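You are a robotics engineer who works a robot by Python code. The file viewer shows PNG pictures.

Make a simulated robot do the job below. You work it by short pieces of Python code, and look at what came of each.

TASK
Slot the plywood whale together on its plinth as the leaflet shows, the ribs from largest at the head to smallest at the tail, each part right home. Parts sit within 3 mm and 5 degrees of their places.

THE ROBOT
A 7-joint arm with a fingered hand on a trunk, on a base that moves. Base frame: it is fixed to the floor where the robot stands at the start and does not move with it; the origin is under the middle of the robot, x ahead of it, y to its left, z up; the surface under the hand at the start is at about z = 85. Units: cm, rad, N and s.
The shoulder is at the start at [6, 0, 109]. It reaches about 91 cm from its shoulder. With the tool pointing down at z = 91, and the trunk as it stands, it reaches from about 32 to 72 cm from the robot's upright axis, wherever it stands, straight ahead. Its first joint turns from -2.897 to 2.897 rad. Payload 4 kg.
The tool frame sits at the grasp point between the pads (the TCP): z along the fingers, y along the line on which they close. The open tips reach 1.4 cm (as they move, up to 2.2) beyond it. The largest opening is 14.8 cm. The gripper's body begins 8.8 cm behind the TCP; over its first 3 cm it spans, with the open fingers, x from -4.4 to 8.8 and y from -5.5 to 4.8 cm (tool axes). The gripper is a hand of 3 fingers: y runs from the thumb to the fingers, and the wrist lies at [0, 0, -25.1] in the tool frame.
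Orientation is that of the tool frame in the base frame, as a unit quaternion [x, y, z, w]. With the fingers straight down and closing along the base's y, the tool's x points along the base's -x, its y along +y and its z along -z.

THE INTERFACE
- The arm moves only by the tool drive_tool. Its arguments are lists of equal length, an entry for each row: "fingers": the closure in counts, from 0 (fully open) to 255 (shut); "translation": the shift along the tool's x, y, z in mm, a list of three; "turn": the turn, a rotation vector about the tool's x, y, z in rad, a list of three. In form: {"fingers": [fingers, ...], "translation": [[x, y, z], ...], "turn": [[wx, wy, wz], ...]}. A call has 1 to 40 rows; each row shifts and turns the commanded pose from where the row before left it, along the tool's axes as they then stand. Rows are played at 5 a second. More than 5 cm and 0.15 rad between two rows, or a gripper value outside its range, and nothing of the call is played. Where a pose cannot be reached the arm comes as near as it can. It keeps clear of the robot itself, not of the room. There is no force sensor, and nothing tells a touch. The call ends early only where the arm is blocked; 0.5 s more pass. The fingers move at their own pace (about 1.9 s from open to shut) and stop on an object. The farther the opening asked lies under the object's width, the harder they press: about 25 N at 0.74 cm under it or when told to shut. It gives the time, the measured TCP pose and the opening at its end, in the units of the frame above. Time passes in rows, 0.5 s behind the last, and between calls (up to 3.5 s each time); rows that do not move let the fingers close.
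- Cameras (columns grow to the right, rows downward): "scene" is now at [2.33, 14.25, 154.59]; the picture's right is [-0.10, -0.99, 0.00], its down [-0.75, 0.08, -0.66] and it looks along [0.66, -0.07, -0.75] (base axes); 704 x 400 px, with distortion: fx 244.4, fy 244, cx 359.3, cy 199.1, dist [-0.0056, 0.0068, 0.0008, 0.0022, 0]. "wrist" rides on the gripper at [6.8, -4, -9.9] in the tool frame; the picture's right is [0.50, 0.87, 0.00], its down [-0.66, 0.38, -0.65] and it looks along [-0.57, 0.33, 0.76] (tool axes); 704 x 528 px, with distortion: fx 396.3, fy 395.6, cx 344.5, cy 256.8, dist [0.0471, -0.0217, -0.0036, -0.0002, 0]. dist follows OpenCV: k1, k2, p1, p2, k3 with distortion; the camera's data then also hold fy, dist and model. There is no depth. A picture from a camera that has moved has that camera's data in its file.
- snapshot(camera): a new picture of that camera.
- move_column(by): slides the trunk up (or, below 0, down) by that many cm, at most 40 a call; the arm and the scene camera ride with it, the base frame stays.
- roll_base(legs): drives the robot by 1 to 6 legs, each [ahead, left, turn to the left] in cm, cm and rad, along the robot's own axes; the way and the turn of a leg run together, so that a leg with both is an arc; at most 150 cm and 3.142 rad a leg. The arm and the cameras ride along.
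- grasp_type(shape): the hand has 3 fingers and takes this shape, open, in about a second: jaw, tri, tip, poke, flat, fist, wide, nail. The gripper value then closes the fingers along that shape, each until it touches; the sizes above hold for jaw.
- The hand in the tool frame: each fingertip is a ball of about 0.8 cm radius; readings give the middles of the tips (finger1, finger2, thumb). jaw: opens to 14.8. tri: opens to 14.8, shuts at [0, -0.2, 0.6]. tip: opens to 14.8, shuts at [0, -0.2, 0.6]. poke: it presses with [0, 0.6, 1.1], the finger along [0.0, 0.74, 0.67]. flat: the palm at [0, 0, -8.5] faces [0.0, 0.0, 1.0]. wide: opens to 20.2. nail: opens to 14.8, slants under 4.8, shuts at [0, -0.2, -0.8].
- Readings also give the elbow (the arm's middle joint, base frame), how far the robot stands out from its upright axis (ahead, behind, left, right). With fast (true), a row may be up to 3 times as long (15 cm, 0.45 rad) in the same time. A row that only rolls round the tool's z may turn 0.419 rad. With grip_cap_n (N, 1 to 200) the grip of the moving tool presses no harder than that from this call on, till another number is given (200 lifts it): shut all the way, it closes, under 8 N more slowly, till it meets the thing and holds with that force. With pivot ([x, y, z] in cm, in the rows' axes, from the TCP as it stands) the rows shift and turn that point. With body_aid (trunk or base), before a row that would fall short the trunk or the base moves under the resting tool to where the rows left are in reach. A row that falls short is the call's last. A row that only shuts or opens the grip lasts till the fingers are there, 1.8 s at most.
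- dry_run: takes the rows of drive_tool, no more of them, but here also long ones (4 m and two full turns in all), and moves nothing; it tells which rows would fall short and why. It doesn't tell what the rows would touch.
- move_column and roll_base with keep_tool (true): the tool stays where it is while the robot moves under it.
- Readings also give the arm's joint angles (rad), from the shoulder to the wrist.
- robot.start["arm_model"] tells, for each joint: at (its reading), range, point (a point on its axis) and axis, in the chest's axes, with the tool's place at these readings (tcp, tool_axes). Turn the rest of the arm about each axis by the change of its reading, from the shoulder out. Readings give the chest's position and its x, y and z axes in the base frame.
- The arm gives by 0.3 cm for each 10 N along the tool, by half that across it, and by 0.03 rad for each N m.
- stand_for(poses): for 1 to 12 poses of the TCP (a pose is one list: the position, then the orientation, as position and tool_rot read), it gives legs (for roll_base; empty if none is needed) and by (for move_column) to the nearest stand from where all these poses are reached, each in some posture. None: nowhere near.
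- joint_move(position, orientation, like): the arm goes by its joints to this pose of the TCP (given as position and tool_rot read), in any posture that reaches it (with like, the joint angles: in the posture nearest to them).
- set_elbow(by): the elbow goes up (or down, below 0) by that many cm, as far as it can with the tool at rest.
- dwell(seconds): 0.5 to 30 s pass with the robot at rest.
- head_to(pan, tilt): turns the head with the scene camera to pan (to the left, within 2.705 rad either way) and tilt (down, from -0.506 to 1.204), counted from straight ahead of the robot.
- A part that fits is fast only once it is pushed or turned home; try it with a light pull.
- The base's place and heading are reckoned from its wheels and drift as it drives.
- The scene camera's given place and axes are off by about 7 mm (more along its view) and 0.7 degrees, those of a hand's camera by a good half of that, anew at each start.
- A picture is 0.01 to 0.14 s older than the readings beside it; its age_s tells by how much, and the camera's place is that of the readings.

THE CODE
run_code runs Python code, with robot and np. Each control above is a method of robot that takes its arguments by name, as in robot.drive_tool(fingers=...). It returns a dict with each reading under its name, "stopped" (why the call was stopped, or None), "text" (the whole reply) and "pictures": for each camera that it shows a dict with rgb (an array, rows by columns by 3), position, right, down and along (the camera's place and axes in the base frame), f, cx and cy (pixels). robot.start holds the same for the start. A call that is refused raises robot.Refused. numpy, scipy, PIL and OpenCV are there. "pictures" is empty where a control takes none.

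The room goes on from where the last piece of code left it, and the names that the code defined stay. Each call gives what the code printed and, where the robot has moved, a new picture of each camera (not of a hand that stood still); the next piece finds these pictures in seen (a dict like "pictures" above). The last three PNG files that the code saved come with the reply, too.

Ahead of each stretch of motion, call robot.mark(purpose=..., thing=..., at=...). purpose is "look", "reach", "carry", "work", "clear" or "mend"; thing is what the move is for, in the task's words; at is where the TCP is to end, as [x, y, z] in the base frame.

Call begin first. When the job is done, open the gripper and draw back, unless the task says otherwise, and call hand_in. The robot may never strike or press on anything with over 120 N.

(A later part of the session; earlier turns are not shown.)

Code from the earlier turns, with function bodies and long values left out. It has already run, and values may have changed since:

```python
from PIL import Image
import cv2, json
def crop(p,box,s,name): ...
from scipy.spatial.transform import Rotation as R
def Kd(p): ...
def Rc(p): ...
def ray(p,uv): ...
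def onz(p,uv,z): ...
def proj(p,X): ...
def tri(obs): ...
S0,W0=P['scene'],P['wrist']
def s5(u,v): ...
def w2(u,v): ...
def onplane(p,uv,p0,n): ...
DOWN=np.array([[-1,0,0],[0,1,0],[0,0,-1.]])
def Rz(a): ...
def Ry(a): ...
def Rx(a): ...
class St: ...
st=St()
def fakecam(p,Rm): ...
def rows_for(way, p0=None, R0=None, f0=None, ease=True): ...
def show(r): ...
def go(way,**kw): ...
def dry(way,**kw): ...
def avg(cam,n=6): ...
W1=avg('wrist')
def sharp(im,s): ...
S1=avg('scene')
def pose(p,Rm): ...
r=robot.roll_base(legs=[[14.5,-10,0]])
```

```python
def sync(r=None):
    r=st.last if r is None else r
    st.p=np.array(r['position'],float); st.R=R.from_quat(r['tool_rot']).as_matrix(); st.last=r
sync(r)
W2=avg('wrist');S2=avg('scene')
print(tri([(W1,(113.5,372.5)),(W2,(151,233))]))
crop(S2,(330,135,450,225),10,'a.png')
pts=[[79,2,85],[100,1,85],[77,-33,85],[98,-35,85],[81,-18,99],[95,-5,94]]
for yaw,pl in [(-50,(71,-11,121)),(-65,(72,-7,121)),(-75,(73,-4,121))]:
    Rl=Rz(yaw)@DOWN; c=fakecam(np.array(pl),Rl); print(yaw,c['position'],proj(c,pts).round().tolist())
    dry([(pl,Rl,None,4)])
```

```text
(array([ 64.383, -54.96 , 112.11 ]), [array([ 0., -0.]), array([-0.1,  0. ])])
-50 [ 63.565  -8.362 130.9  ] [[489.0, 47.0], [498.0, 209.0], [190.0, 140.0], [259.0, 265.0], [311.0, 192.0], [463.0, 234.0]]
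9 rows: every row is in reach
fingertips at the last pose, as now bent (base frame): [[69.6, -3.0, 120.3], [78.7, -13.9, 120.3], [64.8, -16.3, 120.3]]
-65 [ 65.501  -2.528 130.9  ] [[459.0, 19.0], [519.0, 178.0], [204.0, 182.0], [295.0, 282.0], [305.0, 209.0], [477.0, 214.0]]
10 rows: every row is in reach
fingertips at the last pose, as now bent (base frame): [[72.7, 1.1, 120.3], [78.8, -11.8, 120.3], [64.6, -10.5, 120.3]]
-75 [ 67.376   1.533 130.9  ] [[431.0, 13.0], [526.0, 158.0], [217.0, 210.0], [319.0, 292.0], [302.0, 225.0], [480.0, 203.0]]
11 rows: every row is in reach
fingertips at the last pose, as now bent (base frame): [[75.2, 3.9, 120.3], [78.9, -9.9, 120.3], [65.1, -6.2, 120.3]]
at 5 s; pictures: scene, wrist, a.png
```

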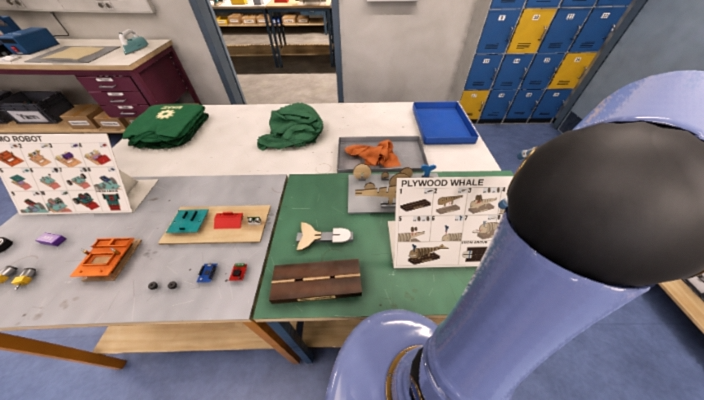

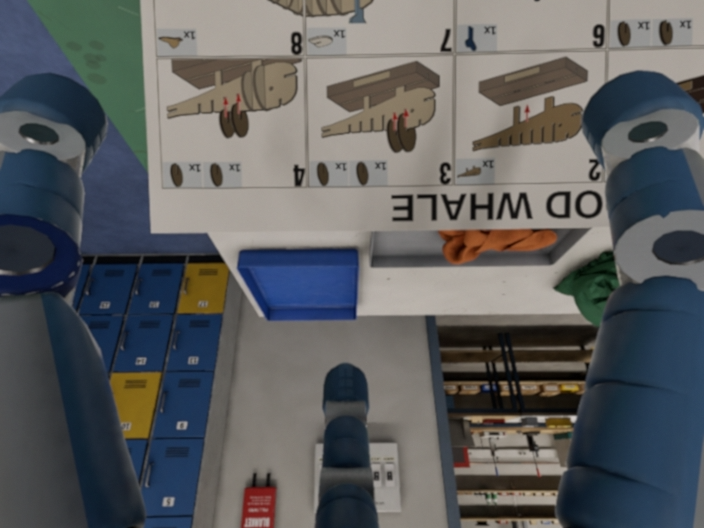

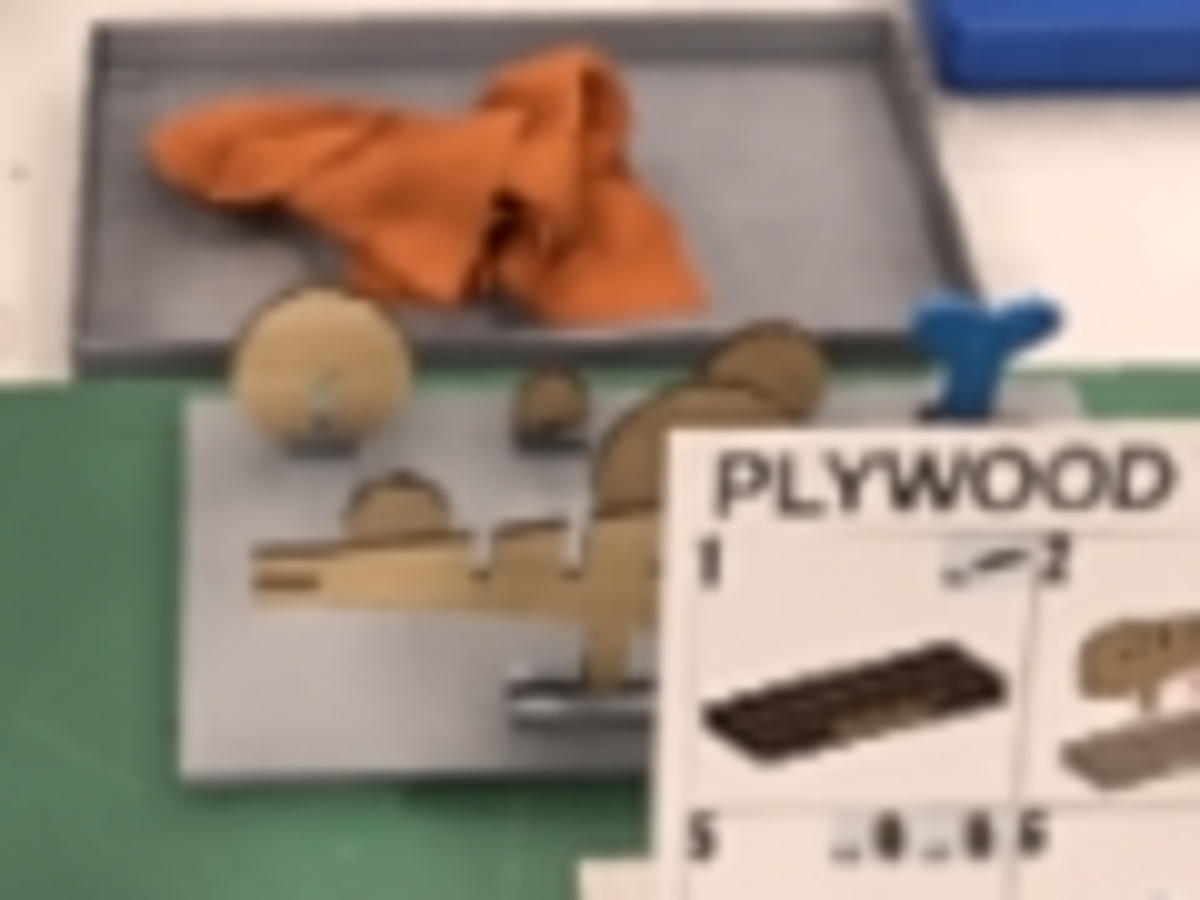

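```python
pl=np.array([71,-12,119.]);Rl=Rz(-45)@DOWN
robot.mark(purpose='reach',thing='spine',at=pl.tolist())
r=go([(pl,Rl,None,4)])
W3=avg('wrist');S3=avg('scene')
def rot180(p,box,s,name):
    im=Image.fromarray(p['rgb']).crop(box).rotate(180); sharp(im,s).save(name)
rot180(W3,(110,0,590,340),3,'a.png')
```

```text
t 7.3 stopped None pos [70.86, -12.33, 119.1] err [-0.14 -0.33  0.1 ] roterr deg [-0.106  0.044  0.078] open 14.75
  q [-0.468, 0.565, -0.845, 1.225, 0.412, 1.524, -1.103] elbow [39.5, -3.48, 142.47] base [14.5, -10.32, 0.002] chest [14.4, -10.15, 115.28] tips [[7.05, 4.14, 0.59], [-7.06, 4.09, 0.58], [0.0, -8.28, 0.56]]
at 7 s; pictures: scene, wrist, a.png
```

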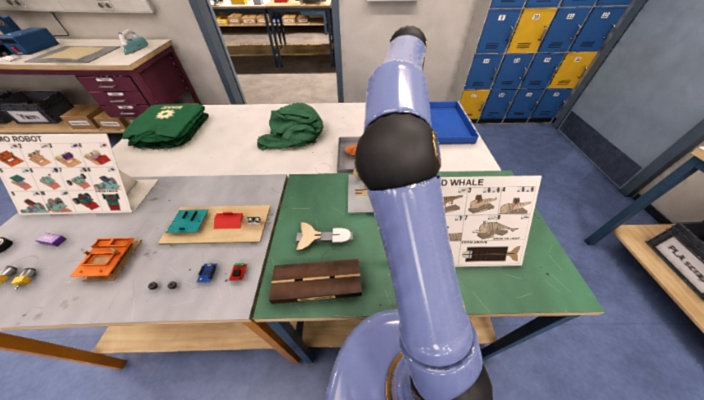

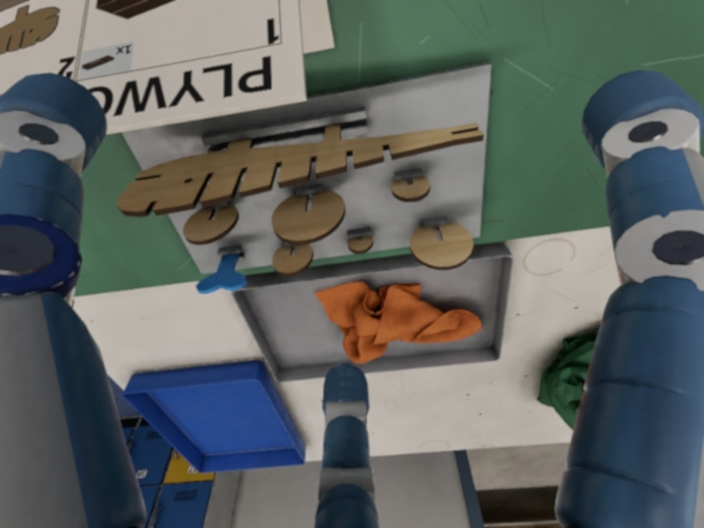

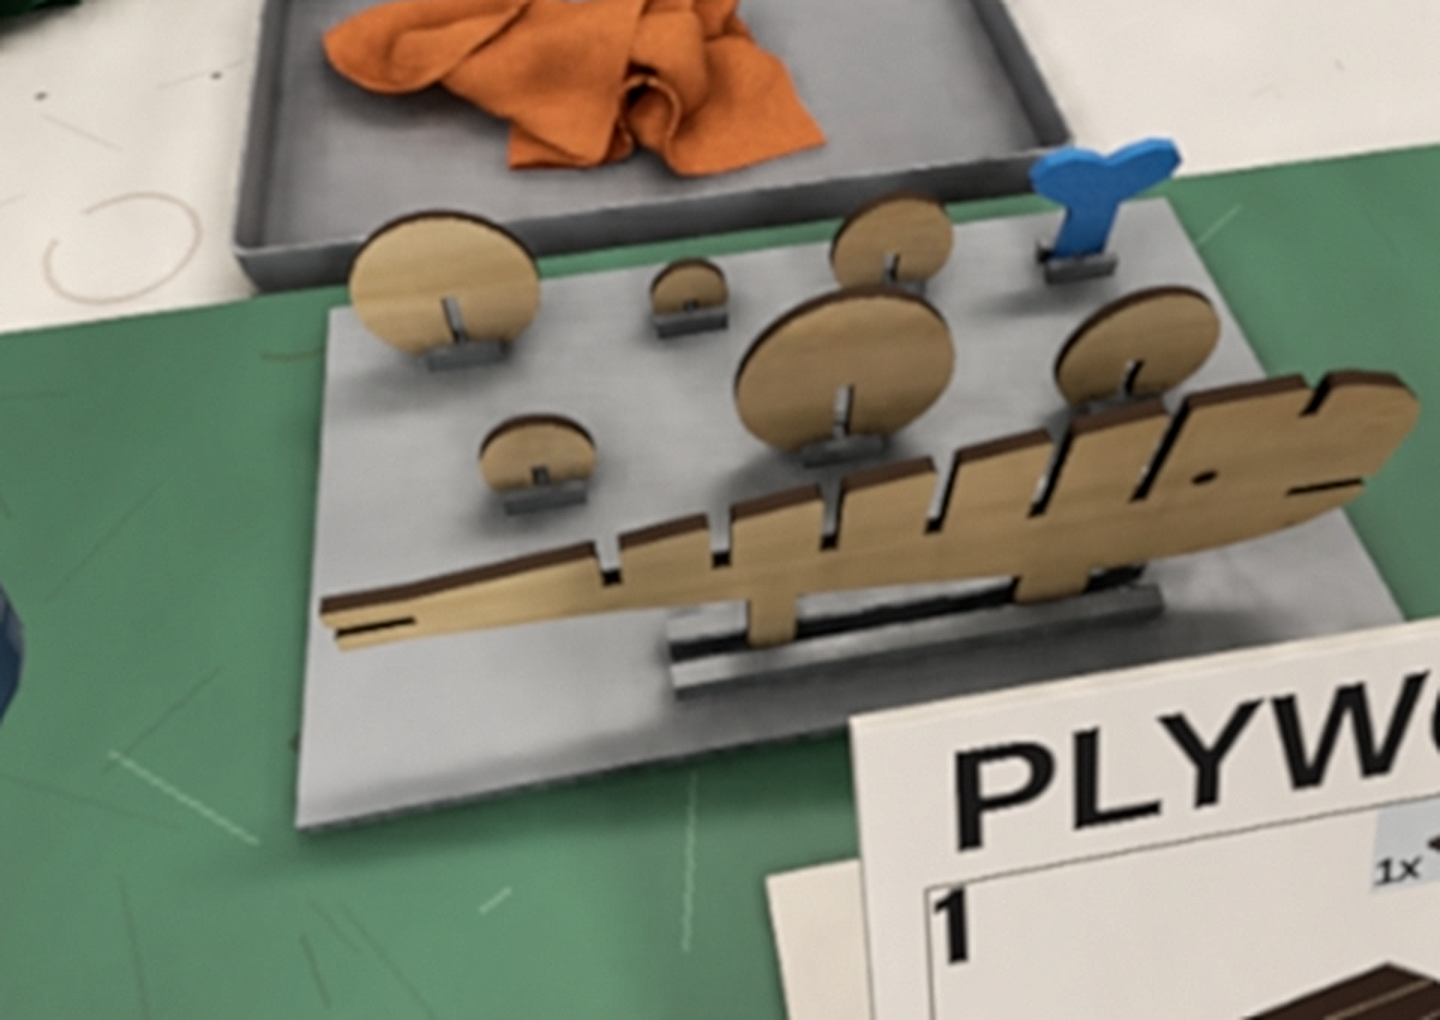

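```python
from PIL import ImageDraw
def tiles(items,name,half=20,s=7,cols=5,gain=1.3):
    # items: (pic,(u,v),label); cross at the given point, ticks each 5 px
    n=len(items);rows=(n+cols-1)//cols;w=2*half*s
    out=Image.new('RGB',(cols*(w+4),rows*(w+4)),'white')
    for i,(p,uv,lab) in enumerate(items):
        M=np.array([[1/s,0,uv[0]-half+0.5/s],[0,1/s,uv[1]-half+0.5/s]])
        a=cv2.warpAffine(p['rgb'],M,(w,w),flags=cv2.INTER_CUBIC|cv2.WARP_INVERSE_MAP).astype(float)
        a=np.clip((a+0.8*(a-cv2.GaussianBlur(a,(0,0),s)))*gain,0,255).astype(np.uint8)
        im=Image.fromarray(a);d=ImageDraw.Draw(im);c=w/2-0.5
        for k in range(-half,half+1,2):
            L=3 if k%10 else 7
            if abs(k)>=2:
                d.line([(c+k*s,c-L/2),(c+k*s,c+L/2)],fill='red');d.line([(c-L/2,c+k*s),(c+L/2,c+k*s)],fill='red')
        d.ellipse([c-1.5,c-1.5,c+1.5,c+1.5],fill='red')
        d.text((3,3),'%s %.1f %.1f'%(lab,uv[0],uv[1]),fill='yellow')
        out.paste(im,((i%cols)*(w+4),(i//cols)*(w+4)))
    out.save(name)
def w3(u,v): return (590-(u+.5)/3-.5,340-(v+.5)/3-.5)
PIC=dict(W0=W0,W1=W1,W2=W2,W3=W3,S0=S0,S1=S1,S2=S2,S3=S3)
OBS={'trayNL':{'W0':w2(577,720),'W3':w3(298,826),'W1':(589,198),'S1':(368.7,173.7),'S2':(347.7,212)},
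'trayFL':{'W3':w3(329,309),'S1':(366.5,141.5),'S2':(348.2,174.5)},
'trayFR':{'W3':w3(1167,198),'S2':(436.5,172.5)},
'leafTL':{'W1':(554,369.5),'W3':w3(850,716),'S1':(421,129.3),'S2':(396.3,177.3)},
'leafTR':{'W1':(113.5,372.5),'W2':(151,233),'S1':(555,127),'S3':(542,175.5)},
'leafBL':{'W0':w2(545,402),'W1':(559.5,45),'S1':(415,218.3),'S2':(394,267.5)},
'footBL':{'W3':w3(766,877),'S1':(407,180.5),'S2':(387.5,220.7)},
}
it=[(PIC[k],uv,n+' '+k) for n,o in OBS.items() for k,uv in o.items()]
tiles(it,'a.png',half=12,s=11,cols=5)
```

```text
at 7 s; pictures: a.png
```

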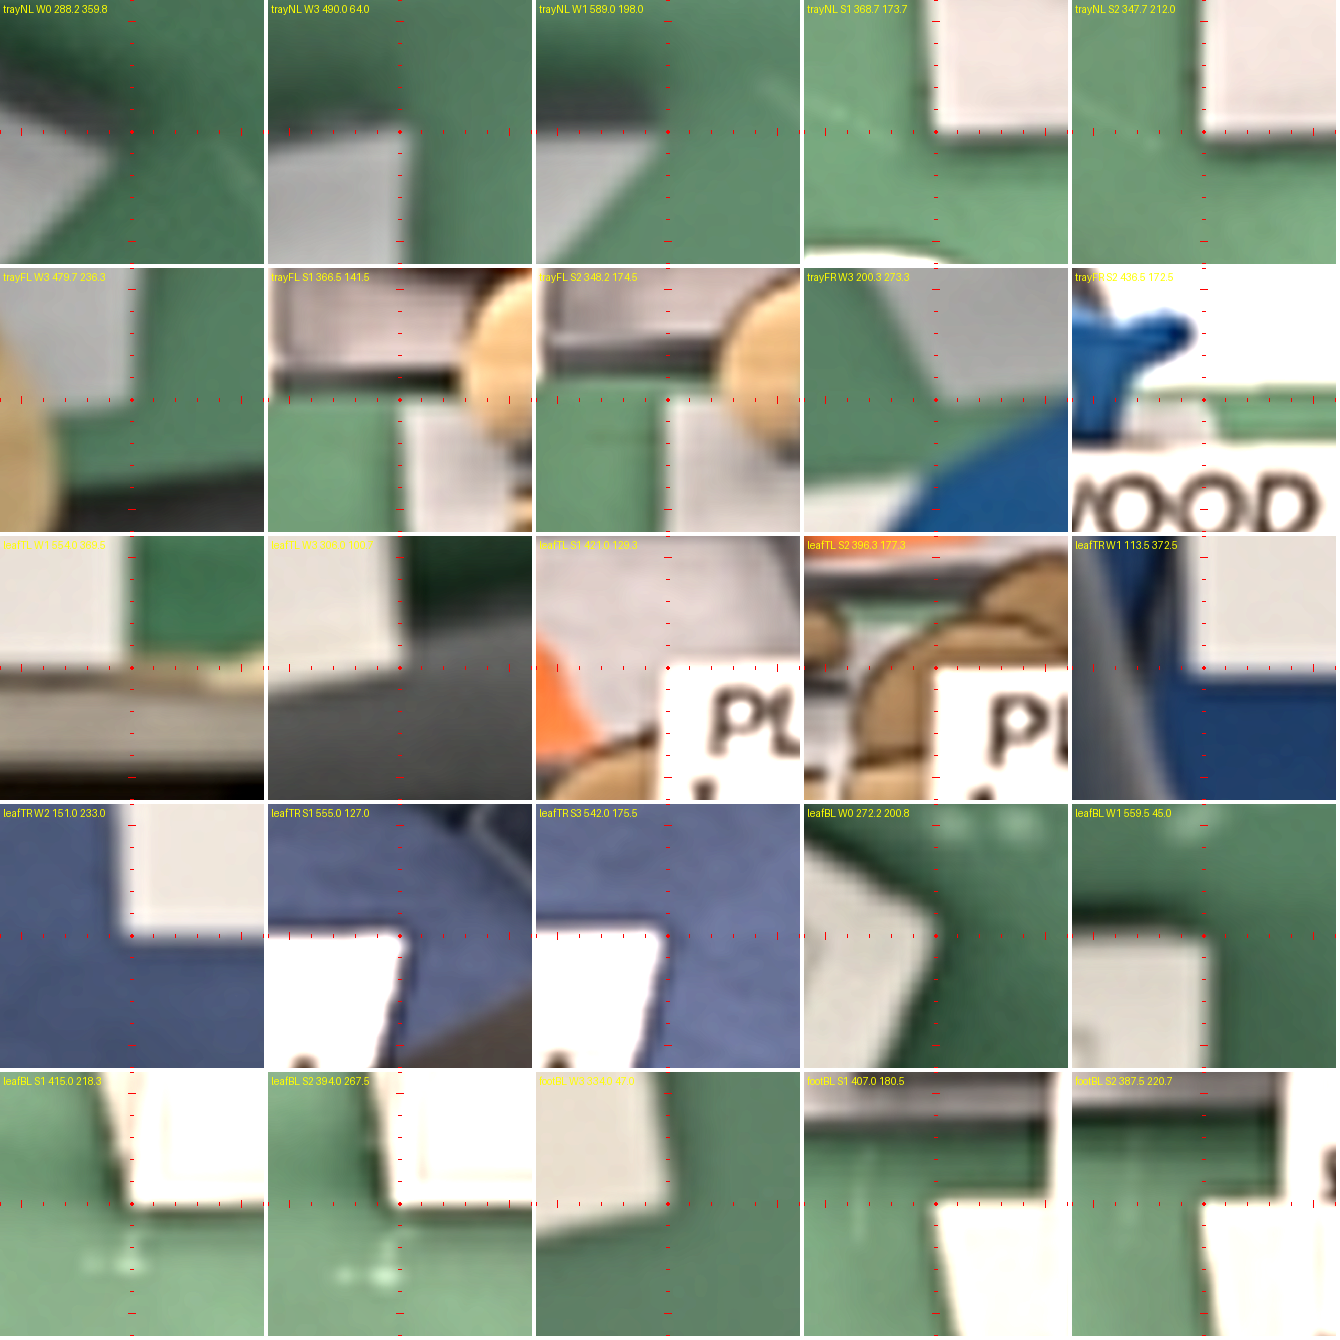

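```python
from scipy.optimize import least_squares
from scipy.sparse import lil_matrix
OBS={'trayNL':{'W0':(286.8,361.6),'W3':(491.0,63.2),'W1':(589,198.2),'S1':(368.6,174),'S2':(347.5,212.4)},
'trayFL':{'W3':(479.8,236.5),'S1':(366.6,141.2),'S2':(348.2,174.3)},
'trayFR':{'W3':(200.6,273.9),'S2':(436.8,172.2)},
'leafTL':{'W1':(553.4,369.1),'W3':(306.6,100.7),'S1':(420.8,128.7),'S2':(396.2,177.2)},
'leafTR':{'W1':(112.1,373.1),'W2':(150.4,233.4),'S1':(555.5,126.8),'S3':(541.7,174.9)},
'leafBL':{'W0':(273,199.7),'W1':(560,44.3),'S1':(415,218.5),'S2':(393.3,267.7)},
'footBL':{'W3':(334.9,47.7),'S1':(406.8,180.3),'S2':(387.3,220.5)},
}
GRP={k:(0 if k in('W0','W1','S0','S1') else 1) for k in PIC}
CAL={'W':np.zeros(6),'S':np.zeros(6),'G':{},'P':{}}
BASE={0:np.array([0,0,0.]),1:np.array([14.5,-10.3,0.])}
CURG=1
def corr(p,kind,g=None,dp=None,cal=None):
    cal=cal or CAL
    d=cal[kind].copy()
    if dp is not None: d=d+dp
    A=Rc(p); U,_,Vt=np.linalg.svd(A); A=U@Vt
    pos=np.array(p['position'],float)+d[3:]@A
    A=R.from_rotvec(d[:3]).as_matrix().T@A
    if g is not None and g in cal['G']:
        e=cal['G'][g]; Q=Rz(np.degrees(e[2])); pos=Q@(pos-BASE[g])+BASE[g]+[e[0],e[1],0]; A=A@Q.T
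    q=dict(p);q['position']=pos;q['right'],q['down'],q['along']=A;return q
def C(k): return corr(PIC[k],k[0],GRP[k],CAL['P'].get(k))
def fproj(p,X):
    c=(np.asarray(X,float).reshape(-1,3)-p['position'])@Rc(p).T
    x=c[:,0]/c[:,2];y=c[:,1]/c[:,2];k1,k2,p1,p2,_=p['dist'];r2=x*x+y*y;m=1+k1*r2+k2*r2*r2
    return np.c_[p['f']*(x*m+2*p1*x*y+p2*(r2+2*x*x))+p['cx'],p['fy']*(y*m+p1*(r2+2*y*y)+2*p2*x*y)+p['cy']]
PTS={}
def BA(verbose=True,sp=0.04,sr=0.0012):
    names=[n for n in OBS if len(OBS[n])>1]; pk=sorted({k for n in names for k in OBS[n]}); gs=[g for g in BASE if g!=CURG]
    X0=np.array([tri([(C(k),np.array(uv)) for k,uv in OBS[n].items()])[0] for n in names])
    nc=12+3*len(gs)+6*len(pk)
    x0=np.r_[CAL['W'],CAL['S'],np.concatenate([CAL['G'].get(g,np.zeros(3)) for g in gs]),np.concatenate([CAL['P'].get(k,np.zeros(6)) for k in pk]),X0.ravel()]
    sig=np.r_[[.007]*3,[.4]*3,[.012]*3,[.7]*3,[.3,.3,.005]*len(gs),([sr]*3+[sp]*3)*len(pk)]
    idx={k:[i for i,n in enumerate(names) if k in OBS[n]] for k in pk}
    uv={k:np.array([OBS[names[i]][k] for i in idx[k]]) for k in pk}
    def unpack(x): return {'W':x[:6],'S':x[6:12],'G':{g:x[12+3*i:15+3*i] for i,g in enumerate(gs)},'P':{k:x[12+3*len(gs)+6*i:18+3*len(gs)+6*i] for i,k in enumerate(pk)}}
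    def f(x):
        cal=unpack(x);X=x[nc:].reshape(-1,3);out=[x[:nc]/sig]
        for k in pk:
            e=((fproj(corr(PIC[k],k[0],GRP[k],cal['P'][k],cal),X[idx[k]])-uv[k])/0.4).ravel()
            out.append(np.sign(e)*np.sqrt(2*4*(np.sqrt(1+e*e/4)-1)))
        return np.concatenate(out)
    def jac(x):
        f0=f(x);J=np.zeros((len(f0),len(x)))
        for j in range(nc):
            y=x.copy();y[j]+=1e-6;J[:,j]=(f(y)-f0)/1e-6
        pi=np.concatenate([np.repeat(idx[k],2) for k in pk])
        for a in range(3):
            y=x.copy();y[nc+a::3]+=1e-5;d=(f(y)-f0)[nc:]/1e-5
            J[nc+np.arange(len(pi)),nc+3*pi+a]=d
        return J
    x=x0
    for it in range(25):
        J=jac(x);e=f(x);H=J.T@J;dx=-np.linalg.solve(H+1e-6*np.eye(len(x)),J.T@e)
        a=1
        while a>1e-3 and (f(x+a*dx)**2).sum()>(e**2).sum(): a/=2
        x=x+a*dx
        if np.abs(a*dx).max()<1e-4: break
    sd=np.sqrt(np.diag(np.linalg.inv(H+1e-9*np.eye(len(x)))))
    u=unpack(x);CAL['W'],CAL['S']=u['W'],u['S'];CAL['G'].update(u['G']);CAL['P'].update(u['P'])
    X=x[nc:].reshape(-1,3)
    for i,n in enumerate(names): PTS[n]=X[i]
    print('W rot deg',np.degrees(x[:3]),'+-',np.degrees(sd[:3]),'t',x[3:6],'+-',sd[3:6]);print('S',np.degrees(x[6:9]),x[9:12],'G',u['G'])
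    for k in pk:
        e=fproj(C(k),X[idx[k]])-uv[k]; 
        if verbose: print(k,len(e),'rms %.2f max %.2f'%(np.sqrt((e**2).mean()),np.abs(e).max()),names[idx[k][np.abs(e).max(1).argmax()]],np.degrees(u['P'][k][:3]),u['P'][k][3:])
    return names
BA()
for n in PTS: print(n,PTS[n])
def ortho(p,o,ex,ey,w,h,s):
    u,v=np.meshgrid(np.arange(int(w*s))/s,np.arange(int(h*s))/s)
    X=np.array(o)+u.reshape(-1,1)*np.array(ex)+v.reshape(-1,1)*np.array(ey)
    q=fproj(p,X); bad=((X-p['position'])@p['along'])<1
    q[bad]=-10;q=np.clip(q,-100,2000).astype(np.float32)
    return cv2.remap(p['rgb'],q[:,0].reshape(u.shape),q[:,1].reshape(u.shape),cv2.INTER_CUBIC)
ims=[ortho(C(k),[105,35,84.3],[0,-1,0],[-1,0,0],65,70,9) for k in('W0','W1','W3','S2')]
Image.fromarray(np.vstack([np.hstack(ims[:2]),np.hstack(ims[2:])])).save('a.png')
```

```text
W rot deg [0.138 0.155 0.155] +- [0.227 0.236 0.166] t [-0.001 -0.097 -0.326] +- [0.212 0.267 0.21 ]
S [0.639 0.424 0.81 ] [ 0.433 -0.437  1.112] G {0: array([ 0.043, -0.029,  0.001])}
S1 6 rms 0.22 max 0.44 trayNL [-0.015 -0.03   0.005] [-0.007  0.001  0.006]
S2 6 rms 0.14 max 0.39 trayFL [0.023 0.021 0.001] [ 0.006 -0.003 -0.001]
S3 1 rms 0.05 max 0.06 leafTR [-0.001  0.013  0.002] [ 0.002  0.001 -0.002]
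W0 2 rms 0.02 max 0.02 trayNL [-0.006  0.001  0.   ] [ 0.001  0.002 -0.   ]
W1 4 rms 0.14 max 0.25 trayNL [0.027 0.005 0.002] [-0.009 -0.002 -0.002]
W2 1 rms 0.02 max 0.03 leafTR [-0.006  0.002 -0.003] [0.001 0.004 0.001]
W3 5 rms 0.04 max 0.10 trayNL [-0.011 -0.003  0.005] [ 0.007 -0.005 -0.001]
trayNL [77.971  1.362 86.198]
trayFL [99.205 -0.686 87.167]
trayFR [ 96.752 -40.848  85.968]
leafTL [ 68.446 -12.954 111.966]
leafTR [ 64.173 -54.964 112.025]
leafBL [ 53.407 -11.536  85.515]
footBL [ 72.665 -13.328  85.681]
at 7 s; pictures: a.png
```

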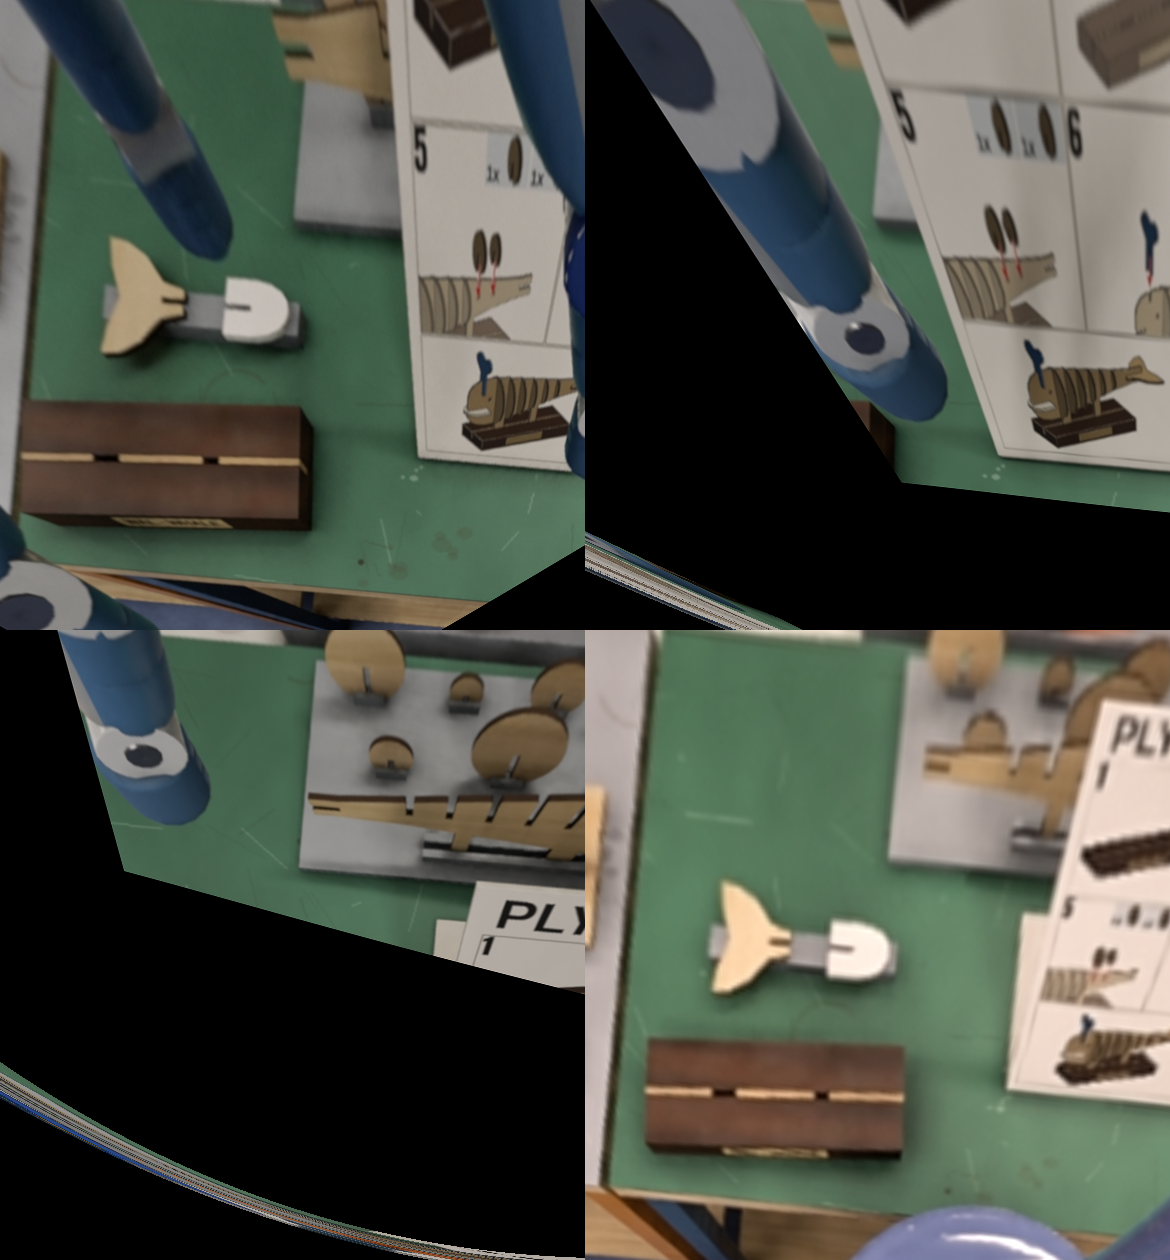

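```python
def match_plane(tag,keys,o,ex,ey,w,h,s,half=14,srch=8,minn=0.85,maxc=60,mind=18,ql=0.03,valid=None):
    o,ex,ey=map(np.array,(o,ex,ey))
    G={k:cv2.GaussianBlur(cv2.cvtColor(ortho(C(k),o,ex,ey,w,h,s),cv2.COLOR_RGB2GRAY).astype(np.float32),(0,0),1.2) for k in keys}
    for n in [n for n in OBS if n.startswith(tag+'_')]: del OBS[n]; PTS.pop(n,None)
    done=[];cnt=0
    for k0 in keys:
        cs=cv2.goodFeaturesToTrack(G[k0],400,ql,mind,blockSize=9)
        if cs is None: continue
        m=0
        for c in cs.reshape(-1,2).astype(int):
            u,v=c;b=half+srch
            if u<b or v<b or u>=G[k0].shape[1]-b or v>=G[k0].shape[0]-b: continue
            if any(np.hypot(u-a,v-bb)<mind for a,bb in done): continue
            if valid is not None and not valid(o+ex*u/s+ey*v/s): continue
            T=G[k0][v-half:v+half+1,u-half:u+half+1]
            if T.min()<3: continue
            ob={k0:tuple(fproj(C(k0),o+ex*u/s+ey*v/s)[0])}
            for k in keys:
                if k==k0: continue
                I=G[k][v-b:v+b+1,u-b:u+b+1]
                if I.min()<3: continue
                M=cv2.matchTemplate(I,T,cv2.TM_CCOEFF_NORMED);j,i=np.unravel_index(M.argmax(),M.shape)
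                if M[j,i]<minn or i in(0,2*srch) or j in (0,2*srch): continue
                N=M[j-1:j+2,i-1:i+2];g=np.array([N[1,2]-N[1,0],N[2,1]-N[0,1]])/2
                hxy=(N[2,2]+N[0,0]-N[0,2]-N[2,0])/4
                H=np.array([[N[1,2]+N[1,0]-2*N[1,1],hxy],[hxy,N[2,1]+N[0,1]-2*N[1,1]]]);ev=np.linalg.eigvalsh(-H)
                if ev[0]<0.15*ev[1]: continue
                d=-np.linalg.solve(H,g)
                ob[k]=tuple(fproj(C(k),o+ex*(u+i-srch+d[0])/s+ey*(v+j-srch+d[1])/s)[0])
            if len(ob)>1: OBS['%s_%d'%(tag,cnt)]=ob;cnt+=1;done.append((u,v));m+=1
            if m>=maxc: break
    print(tag,cnt,{k:sum(k in ob for n,ob in OBS.items() if n.startswith(tag+'_')) for k in keys})
ex=PTS['leafTR']-PTS['leafTL'];ex/=np.linalg.norm(ex);ey=PTS['leafBL']-PTS['leafTL'];ey-=ex*(ey@ex);ey/=np.linalg.norm(ey)
LEAF=(PTS['leafTL'].copy(),ex,ey)
match_plane('lf',['W3','W0','W2','W1'],*LEAF,42,30,14,maxc=25,mind=25)
match_plane('tb',['W0','W3','W1','S2','S1'],[102,33,85.3],[0,-1,0],[-1,0,0],95,66,8,minn=0.8,ql=0.0005,half=10,srch=6,valid=lambda X:(X[0]<52 and X[1]<-1 and X[0]>40) or (72<X[0]<100 and 2.5<X[1]<26))
BA()
for n in PTS:
    if not n.startswith('lf'): print(n,PTS[n],list(OBS[n]))
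```

```text
lf 68 {'W3': 5, 'W0': 21, 'W2': 43, 'W1': 68}
tb 26 {'W0': 18, 'W3': 4, 'W1': 4, 'S2': 17, 'S1': 14}
W rot deg [0.327 0.133 0.232] +- [0.129 0.183 0.135] t [-0.046 -0.156 -0.248] +- [0.169 0.216 0.19 ]
S [0.812 0.284 0.576] [0.694 0.095 1.17 ] G {0: array([-0.064,  0.01 ,  0.001])}
S1 20 rms 0.27 max 1.09 tb_15 [-0.032 -0.025  0.005] [-0.005  0.006  0.002]
S2 23 rms 0.34 max 1.14 tb_11 [0.038 0.02  0.001] [ 0.006 -0.005  0.003]
S3 1 rms 0.03 max 0.04 leafTR [ 0.001  0.008 -0.   ] [ 0.001 -0.    -0.001]
W0 41 rms 0.19 max 1.28 tb_8 [-0.003 -0.004  0.049] [ 0.008  0.01  -0.005]
W1 76 rms 0.09 max 0.57 leafTL [ 0.064  0.001 -0.064] [-0.015 -0.014  0.011]
W2 44 rms 0.04 max 0.23 leafTR [-0.016 -0.011  0.027] [0.002 0.007 0.003]
W3 14 rms 0.13 max 0.41 tb_8 [-0.035  0.018 -0.005] [ 0.005 -0.004 -0.011]
trayNL [77.947  1.4   85.818] ['W0', 'W3', 'W1', 'S1', 'S2']
trayFL [99.33 -0.64 86.73] ['W3', 'S1', 'S2']
trayFR [ 95.949 -40.266  86.597] ['W3', 'S2']
leafTL [ 68.434 -13.004 111.696] ['W1', 'W3', 'S1', 'S2']
leafTR [ 64.341 -55.171 111.716] ['W1', 'W2', 'S1', 'S3']
leafBL [ 53.169 -11.602  85.39 ] ['W0', 'W1', 'S1', 'S2']
footBL [ 72.558 -13.329  85.469] ['W3', 'S1', 'S2']
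tb_0 [ 51.575 -11.125  84.685] ['W0', 'S2', 'S1']
tb_1 [42.172 -5.326 84.873] ['W0', 'S1']
tb_2 [42.288 -8.73  84.866] ['W0', 'S1']
tb_3 [77.582  8.746 84.763] ['W0', 'W3']
tb_4 [ 42.715 -15.405  84.698] ['W0', 'S1']
tb_5 [88.218 21.146 85.066] ['W0', 'S2']
tb_6 [ 45.36  -16.046  84.748] ['W0', 'S2', 'S1']
tb_7 [ 47.528 -11.657  84.963] ['W0', 'S2', 'S1']
tb_8 [90.14  17.621 84.298] ['W0', 'W3']
tb_9 [81.899 14.537 86.348] ['W0', 'W1']
tb_10 [ 44.07  -13.518  84.794] ['W0', 'S1']
tb_11 [ 49.176 -31.127  84.983] ['W0', 'W1', 'S2']
tb_12 [90.137 25.145 85.044] ['W0', 'S1']
tb_13 [83.311 23.582 85.139] ['W0', 'S2']
tb_14 [80.74  15.182 85.233] ['W0', 'S2']
tb_15 [ 50.182 -17.055  85.376] ['W0', 'S1']
tb_16 [82.136  7.382 85.473] ['W3', 'S2']
tb_17 [79.911  6.966 84.882] ['W1', 'S2']
tb_18 [96.35   4.367 84.486] ['W1', 'S2']
tb_19 [ 49.94  -24.273  84.336] ['S2', 'W0', 'S1']
tb_20 [ 43.692 -20.673  84.357] ['S2', 'S1']
tb_21 [78.263  3.169 85.004] ['S2', 'W3']
tb_22 [ 45.796 -22.614  84.107] ['S2', 'W0']
tb_23 [ 50.788 -42.688  84.779] ['S1', 'S2']
tb_24 [47.391 -7.99  83.949] ['S1', 'S2']
tb_25 [95.685 24.832 85.672] ['S1', 'S2']
at 7 s; pictures: none, as the robot has not moved
```

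```python
def grid(img,o2,s,step=1,lab=5,sx=1,sy=-1,gain=1.25):
    a=img.astype(float);a=np.clip((a+0.8*(a-cv2.GaussianBlur(a,(0,0),4)))*gain,0,255).astype(np.uint8)
    im=Image.fromarray(a);d=ImageDraw.Draw(im)
    W_,H_=im.size
    us=np.arange(np.ceil(min(o2[0],o2[0]+sx*W_/s)/step)*step,max(o2[0],o2[0]+sx*W_/s),step)
    vs=np.arange(np.ceil(min(o2[1],o2[1]+sy*H_/s)/step)*step,max(o2[1],o2[1]+sy*H_/s),step)
    for u in us:
        for v in vs:
            x=(u-o2[0])*s*sx;y=(v-o2[1])*s*sy
            r_=2 if (abs(u/lab-round(u/lab))<1e-6 and abs(v/lab-round(v/lab))<1e-6) else 0.8
            d.ellipse([x-r_,y-r_,x+r_,y+r_],fill='red')
    for u in us:
        if abs(u/lab-round(u/lab))<1e-6: d.text(((u-o2[0])*s*sx+2,2),'%g'%u,fill='yellow')
    for v in vs:
        if abs(v/lab-round(v/lab))<1e-6: d.text((2,(v-o2[1])*s*sy-5),'%g'%v,fill='yellow')
    return np.array(im)
TY=-5.6
tx=Rz(TY)@[1,0,0.];ty=Rz(TY)@[0,1,0.];ez=np.array([0,0,1.])
T0=np.array([77.95,1.4,0])
def TW(a,b,z): return T0+a*tx+b*ty+z*ez   # tray coords -> world
def WT(X): X=np.asarray(X)-T0; return np.array([X@tx,X@ty,X[...,2]]).T
print(tri([(C('W3'),np.array(w3(414,620))),(C('W0'),np.array(w2(470,822))),(C('S2'),np.array((361.4,192.7))),(C('S1'),np.array((382.7,153.2)))]))
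a=3.2
ims=[grid(ortho(C(k),TW(a,0,101),-ty,-ez,40,17,35),(0,101),35,sx=-1) for k in ('W3','W0')]
Image.fromarray(np.vstack(ims)).save('a.png')
```

```text
(array([80.156, -4.262, 93.991]), [array([0.2, 0. ]), array([-0.8,  0.6]), array([-0.1,  0.1]), array([-0. ,  0.1])])
at 7 s; pictures: a.png
```

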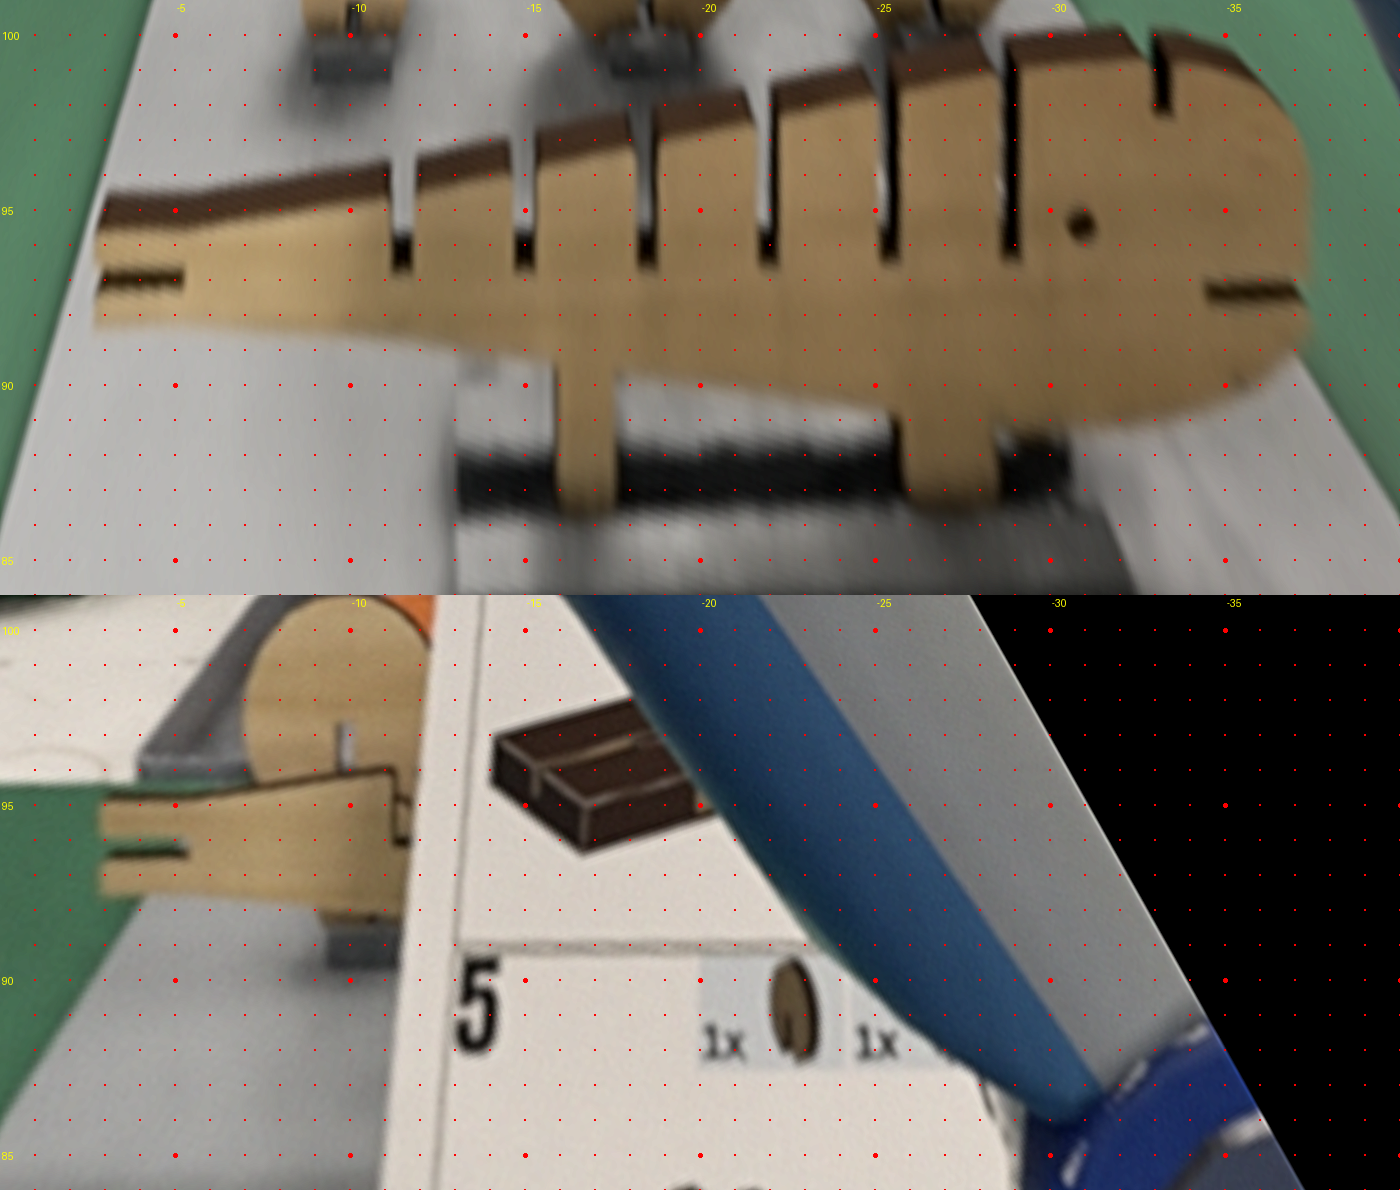

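```python
for n,ob in [('rib2 slot',[('W3',w3(448,298)),('W0',w2(386,858)),('S2',(361.7,172.4)),('S1',(380.4,139.2))]),('rib5 top',[('W3',w3(540,424)),('S2',(369.5,182.2)),('S1',(388.5,146.3))]),('rib6 top',[('W3',w3(690,266)),('S2',(384.6,171.3)),('S1',(402,139.3))])]:
    X,e=tri([(C(k),np.array(uv)) for k,uv in ob]);print(n,WT(X),e)
ims=[grid(ortho(C('W3'),TW(a,0,99),-ty,-ez,42,15,33),(0,99),33,sx=-1) for a in (10.2,17.7)]
Image.fromarray(np.vstack(ims)).save('a.png')
Rg=Rz(-90+TY)@DOWN
pre=TW(3.2,-21.7,108)
c=corr(fakecam(pre,Rg),'W');print(pre,fproj(c,[TW(2.75,-21.7,98),TW(2.75,-37,94),TW(2.75,-16.6,87),TW(10,-18,92),TW(18,-34,92)]))
dry([(TW(2,-18,116),Rz(-75)@DOWN,150,4),(pre,Rg,200,4),(TW(3.2,-21.7,97),Rg,200,4)])
```

```text
rib2 slot [18.446 -5.871 90.109] [array([-0.5,  0.4]), array([-0. ,  0.2]), array([-0.2,  0.3]), array([ 0. , -0.2])]
rib5 top [11.118 -9.005 91.247] [array([3.2, 1.5]), array([0.2, 0.3]), array([0.6, 0.2])]
rib6 top [ 19.173 -15.901  89.576] [array([1.2, 1.5]), array([0.1, 0.9]), array([ 0.2, -0.4])]
[ 79.017 -20.509 108.   ] [[337.159 120.389]
 [244.427 263.308]
 [377.84  -17.109]
 [467.647  88.481]
 [416.101 289.186]]
11 rows: every row is in reach
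fingertips at the last pose, as now bent (base frame): [[83.8, -13.9, 96.3], [82.5, -28.0, 96.3], [70.9, -19.8, 96.3]]
at 7 s; pictures: scene, wrist, a.png
```

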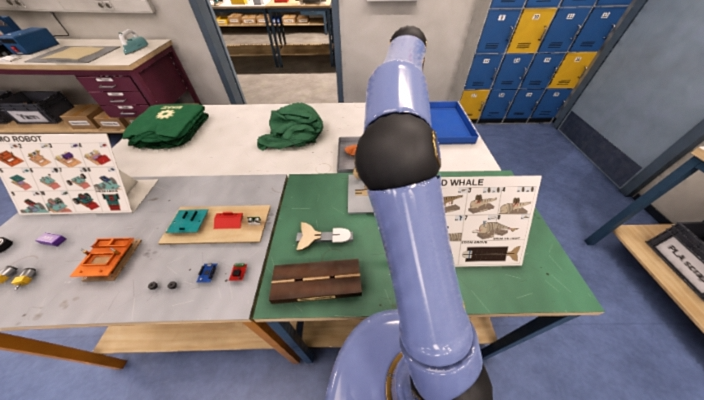

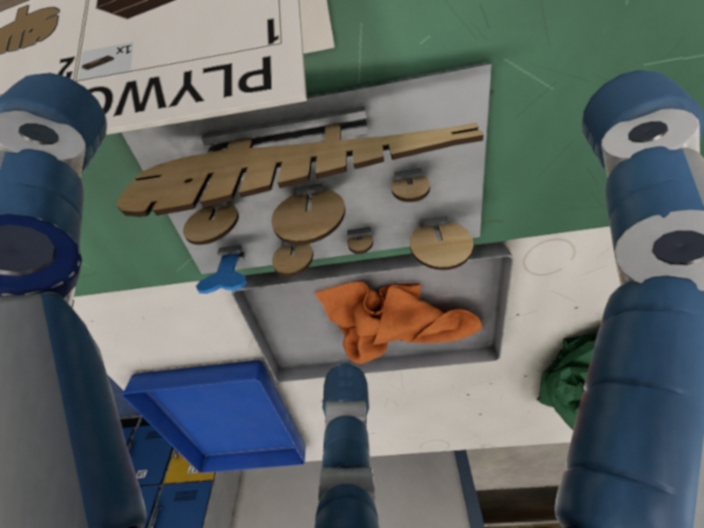

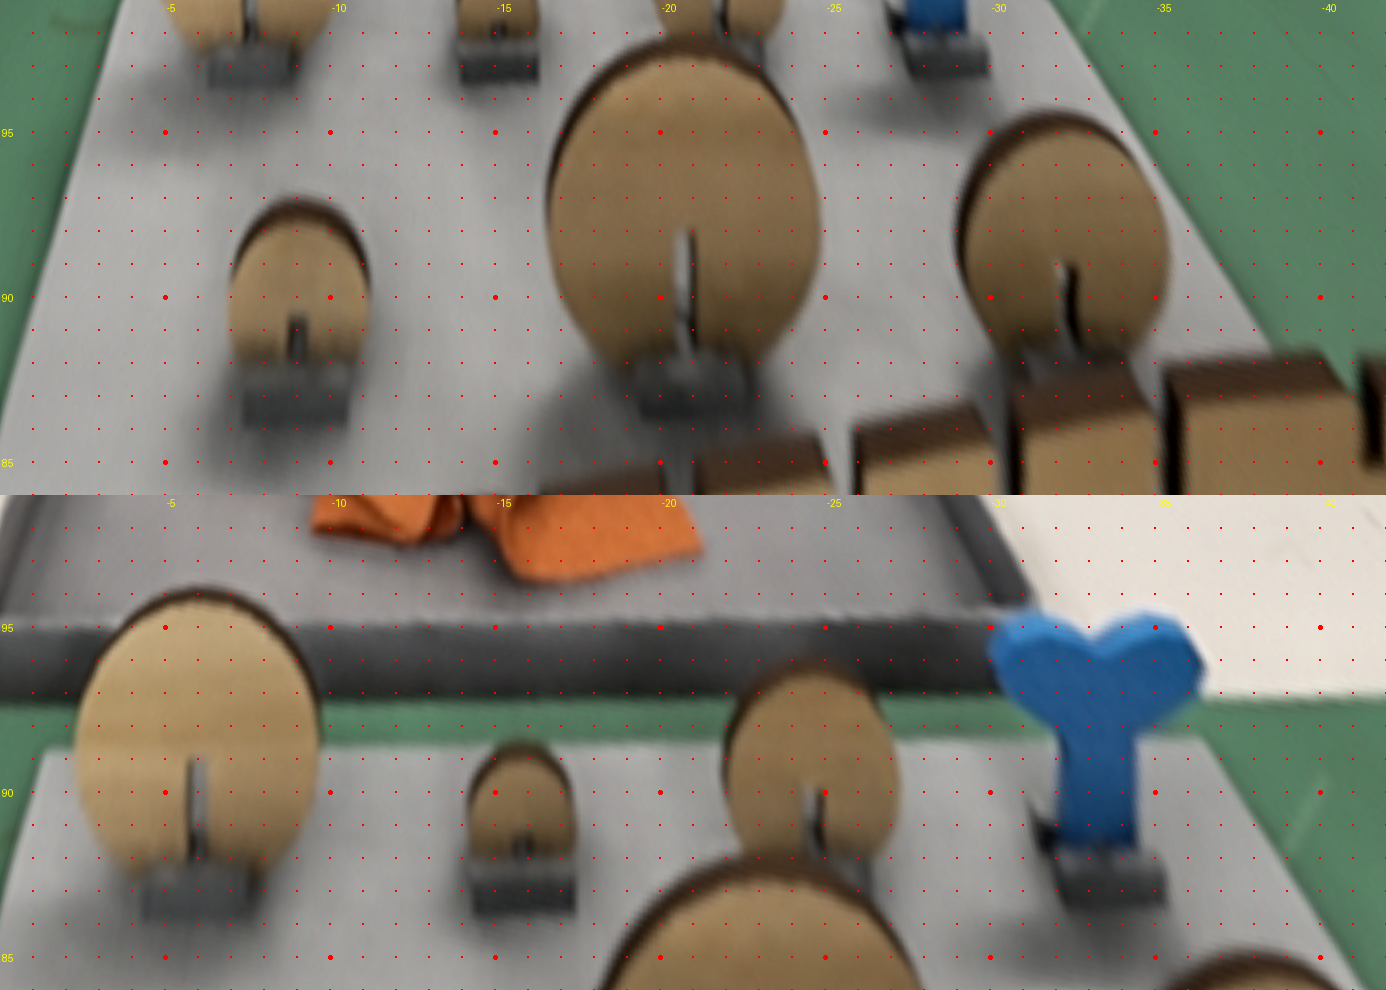

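```python
pre=TW(3.3,-21.7,108)
robot.mark(purpose='reach',thing='spine',at=pre.tolist())
r=go([(np.array([77.5,-18,116]),Rz(-80)@DOWN,70,3.5),(pre,Rg,120,3)])
def take(k,cam='wrist',n=5):
    PIC[k]=avg(cam,n);GRP[k]=CURG;RD[k]=st.last;return PIC[k]
RD={}
take('W4');take('S4','scene')
rot180(PIC['W4'],(0,0,704,528),2,'a.png')
```

```text
t 9.8 stopped None pos [79.06, -20.57, 107.94] err [-0.057 -0.052 -0.06 ] roterr deg [-0.069  0.247  0.086] open 6.86
  q [-0.194, 0.972, -0.913, 0.927, 0.714, 1.508, -0.398] elbow [49.69, -7.0, 132.53] base [14.5, -10.31, 0.002] chest [14.43, -10.14, 115.35] tips [[3.19, 1.81, 0.37], [-3.16, 1.85, 0.41], [-0.01, -4.43, 0.62]]
at 10 s; pictures: scene, wrist, a.png
```

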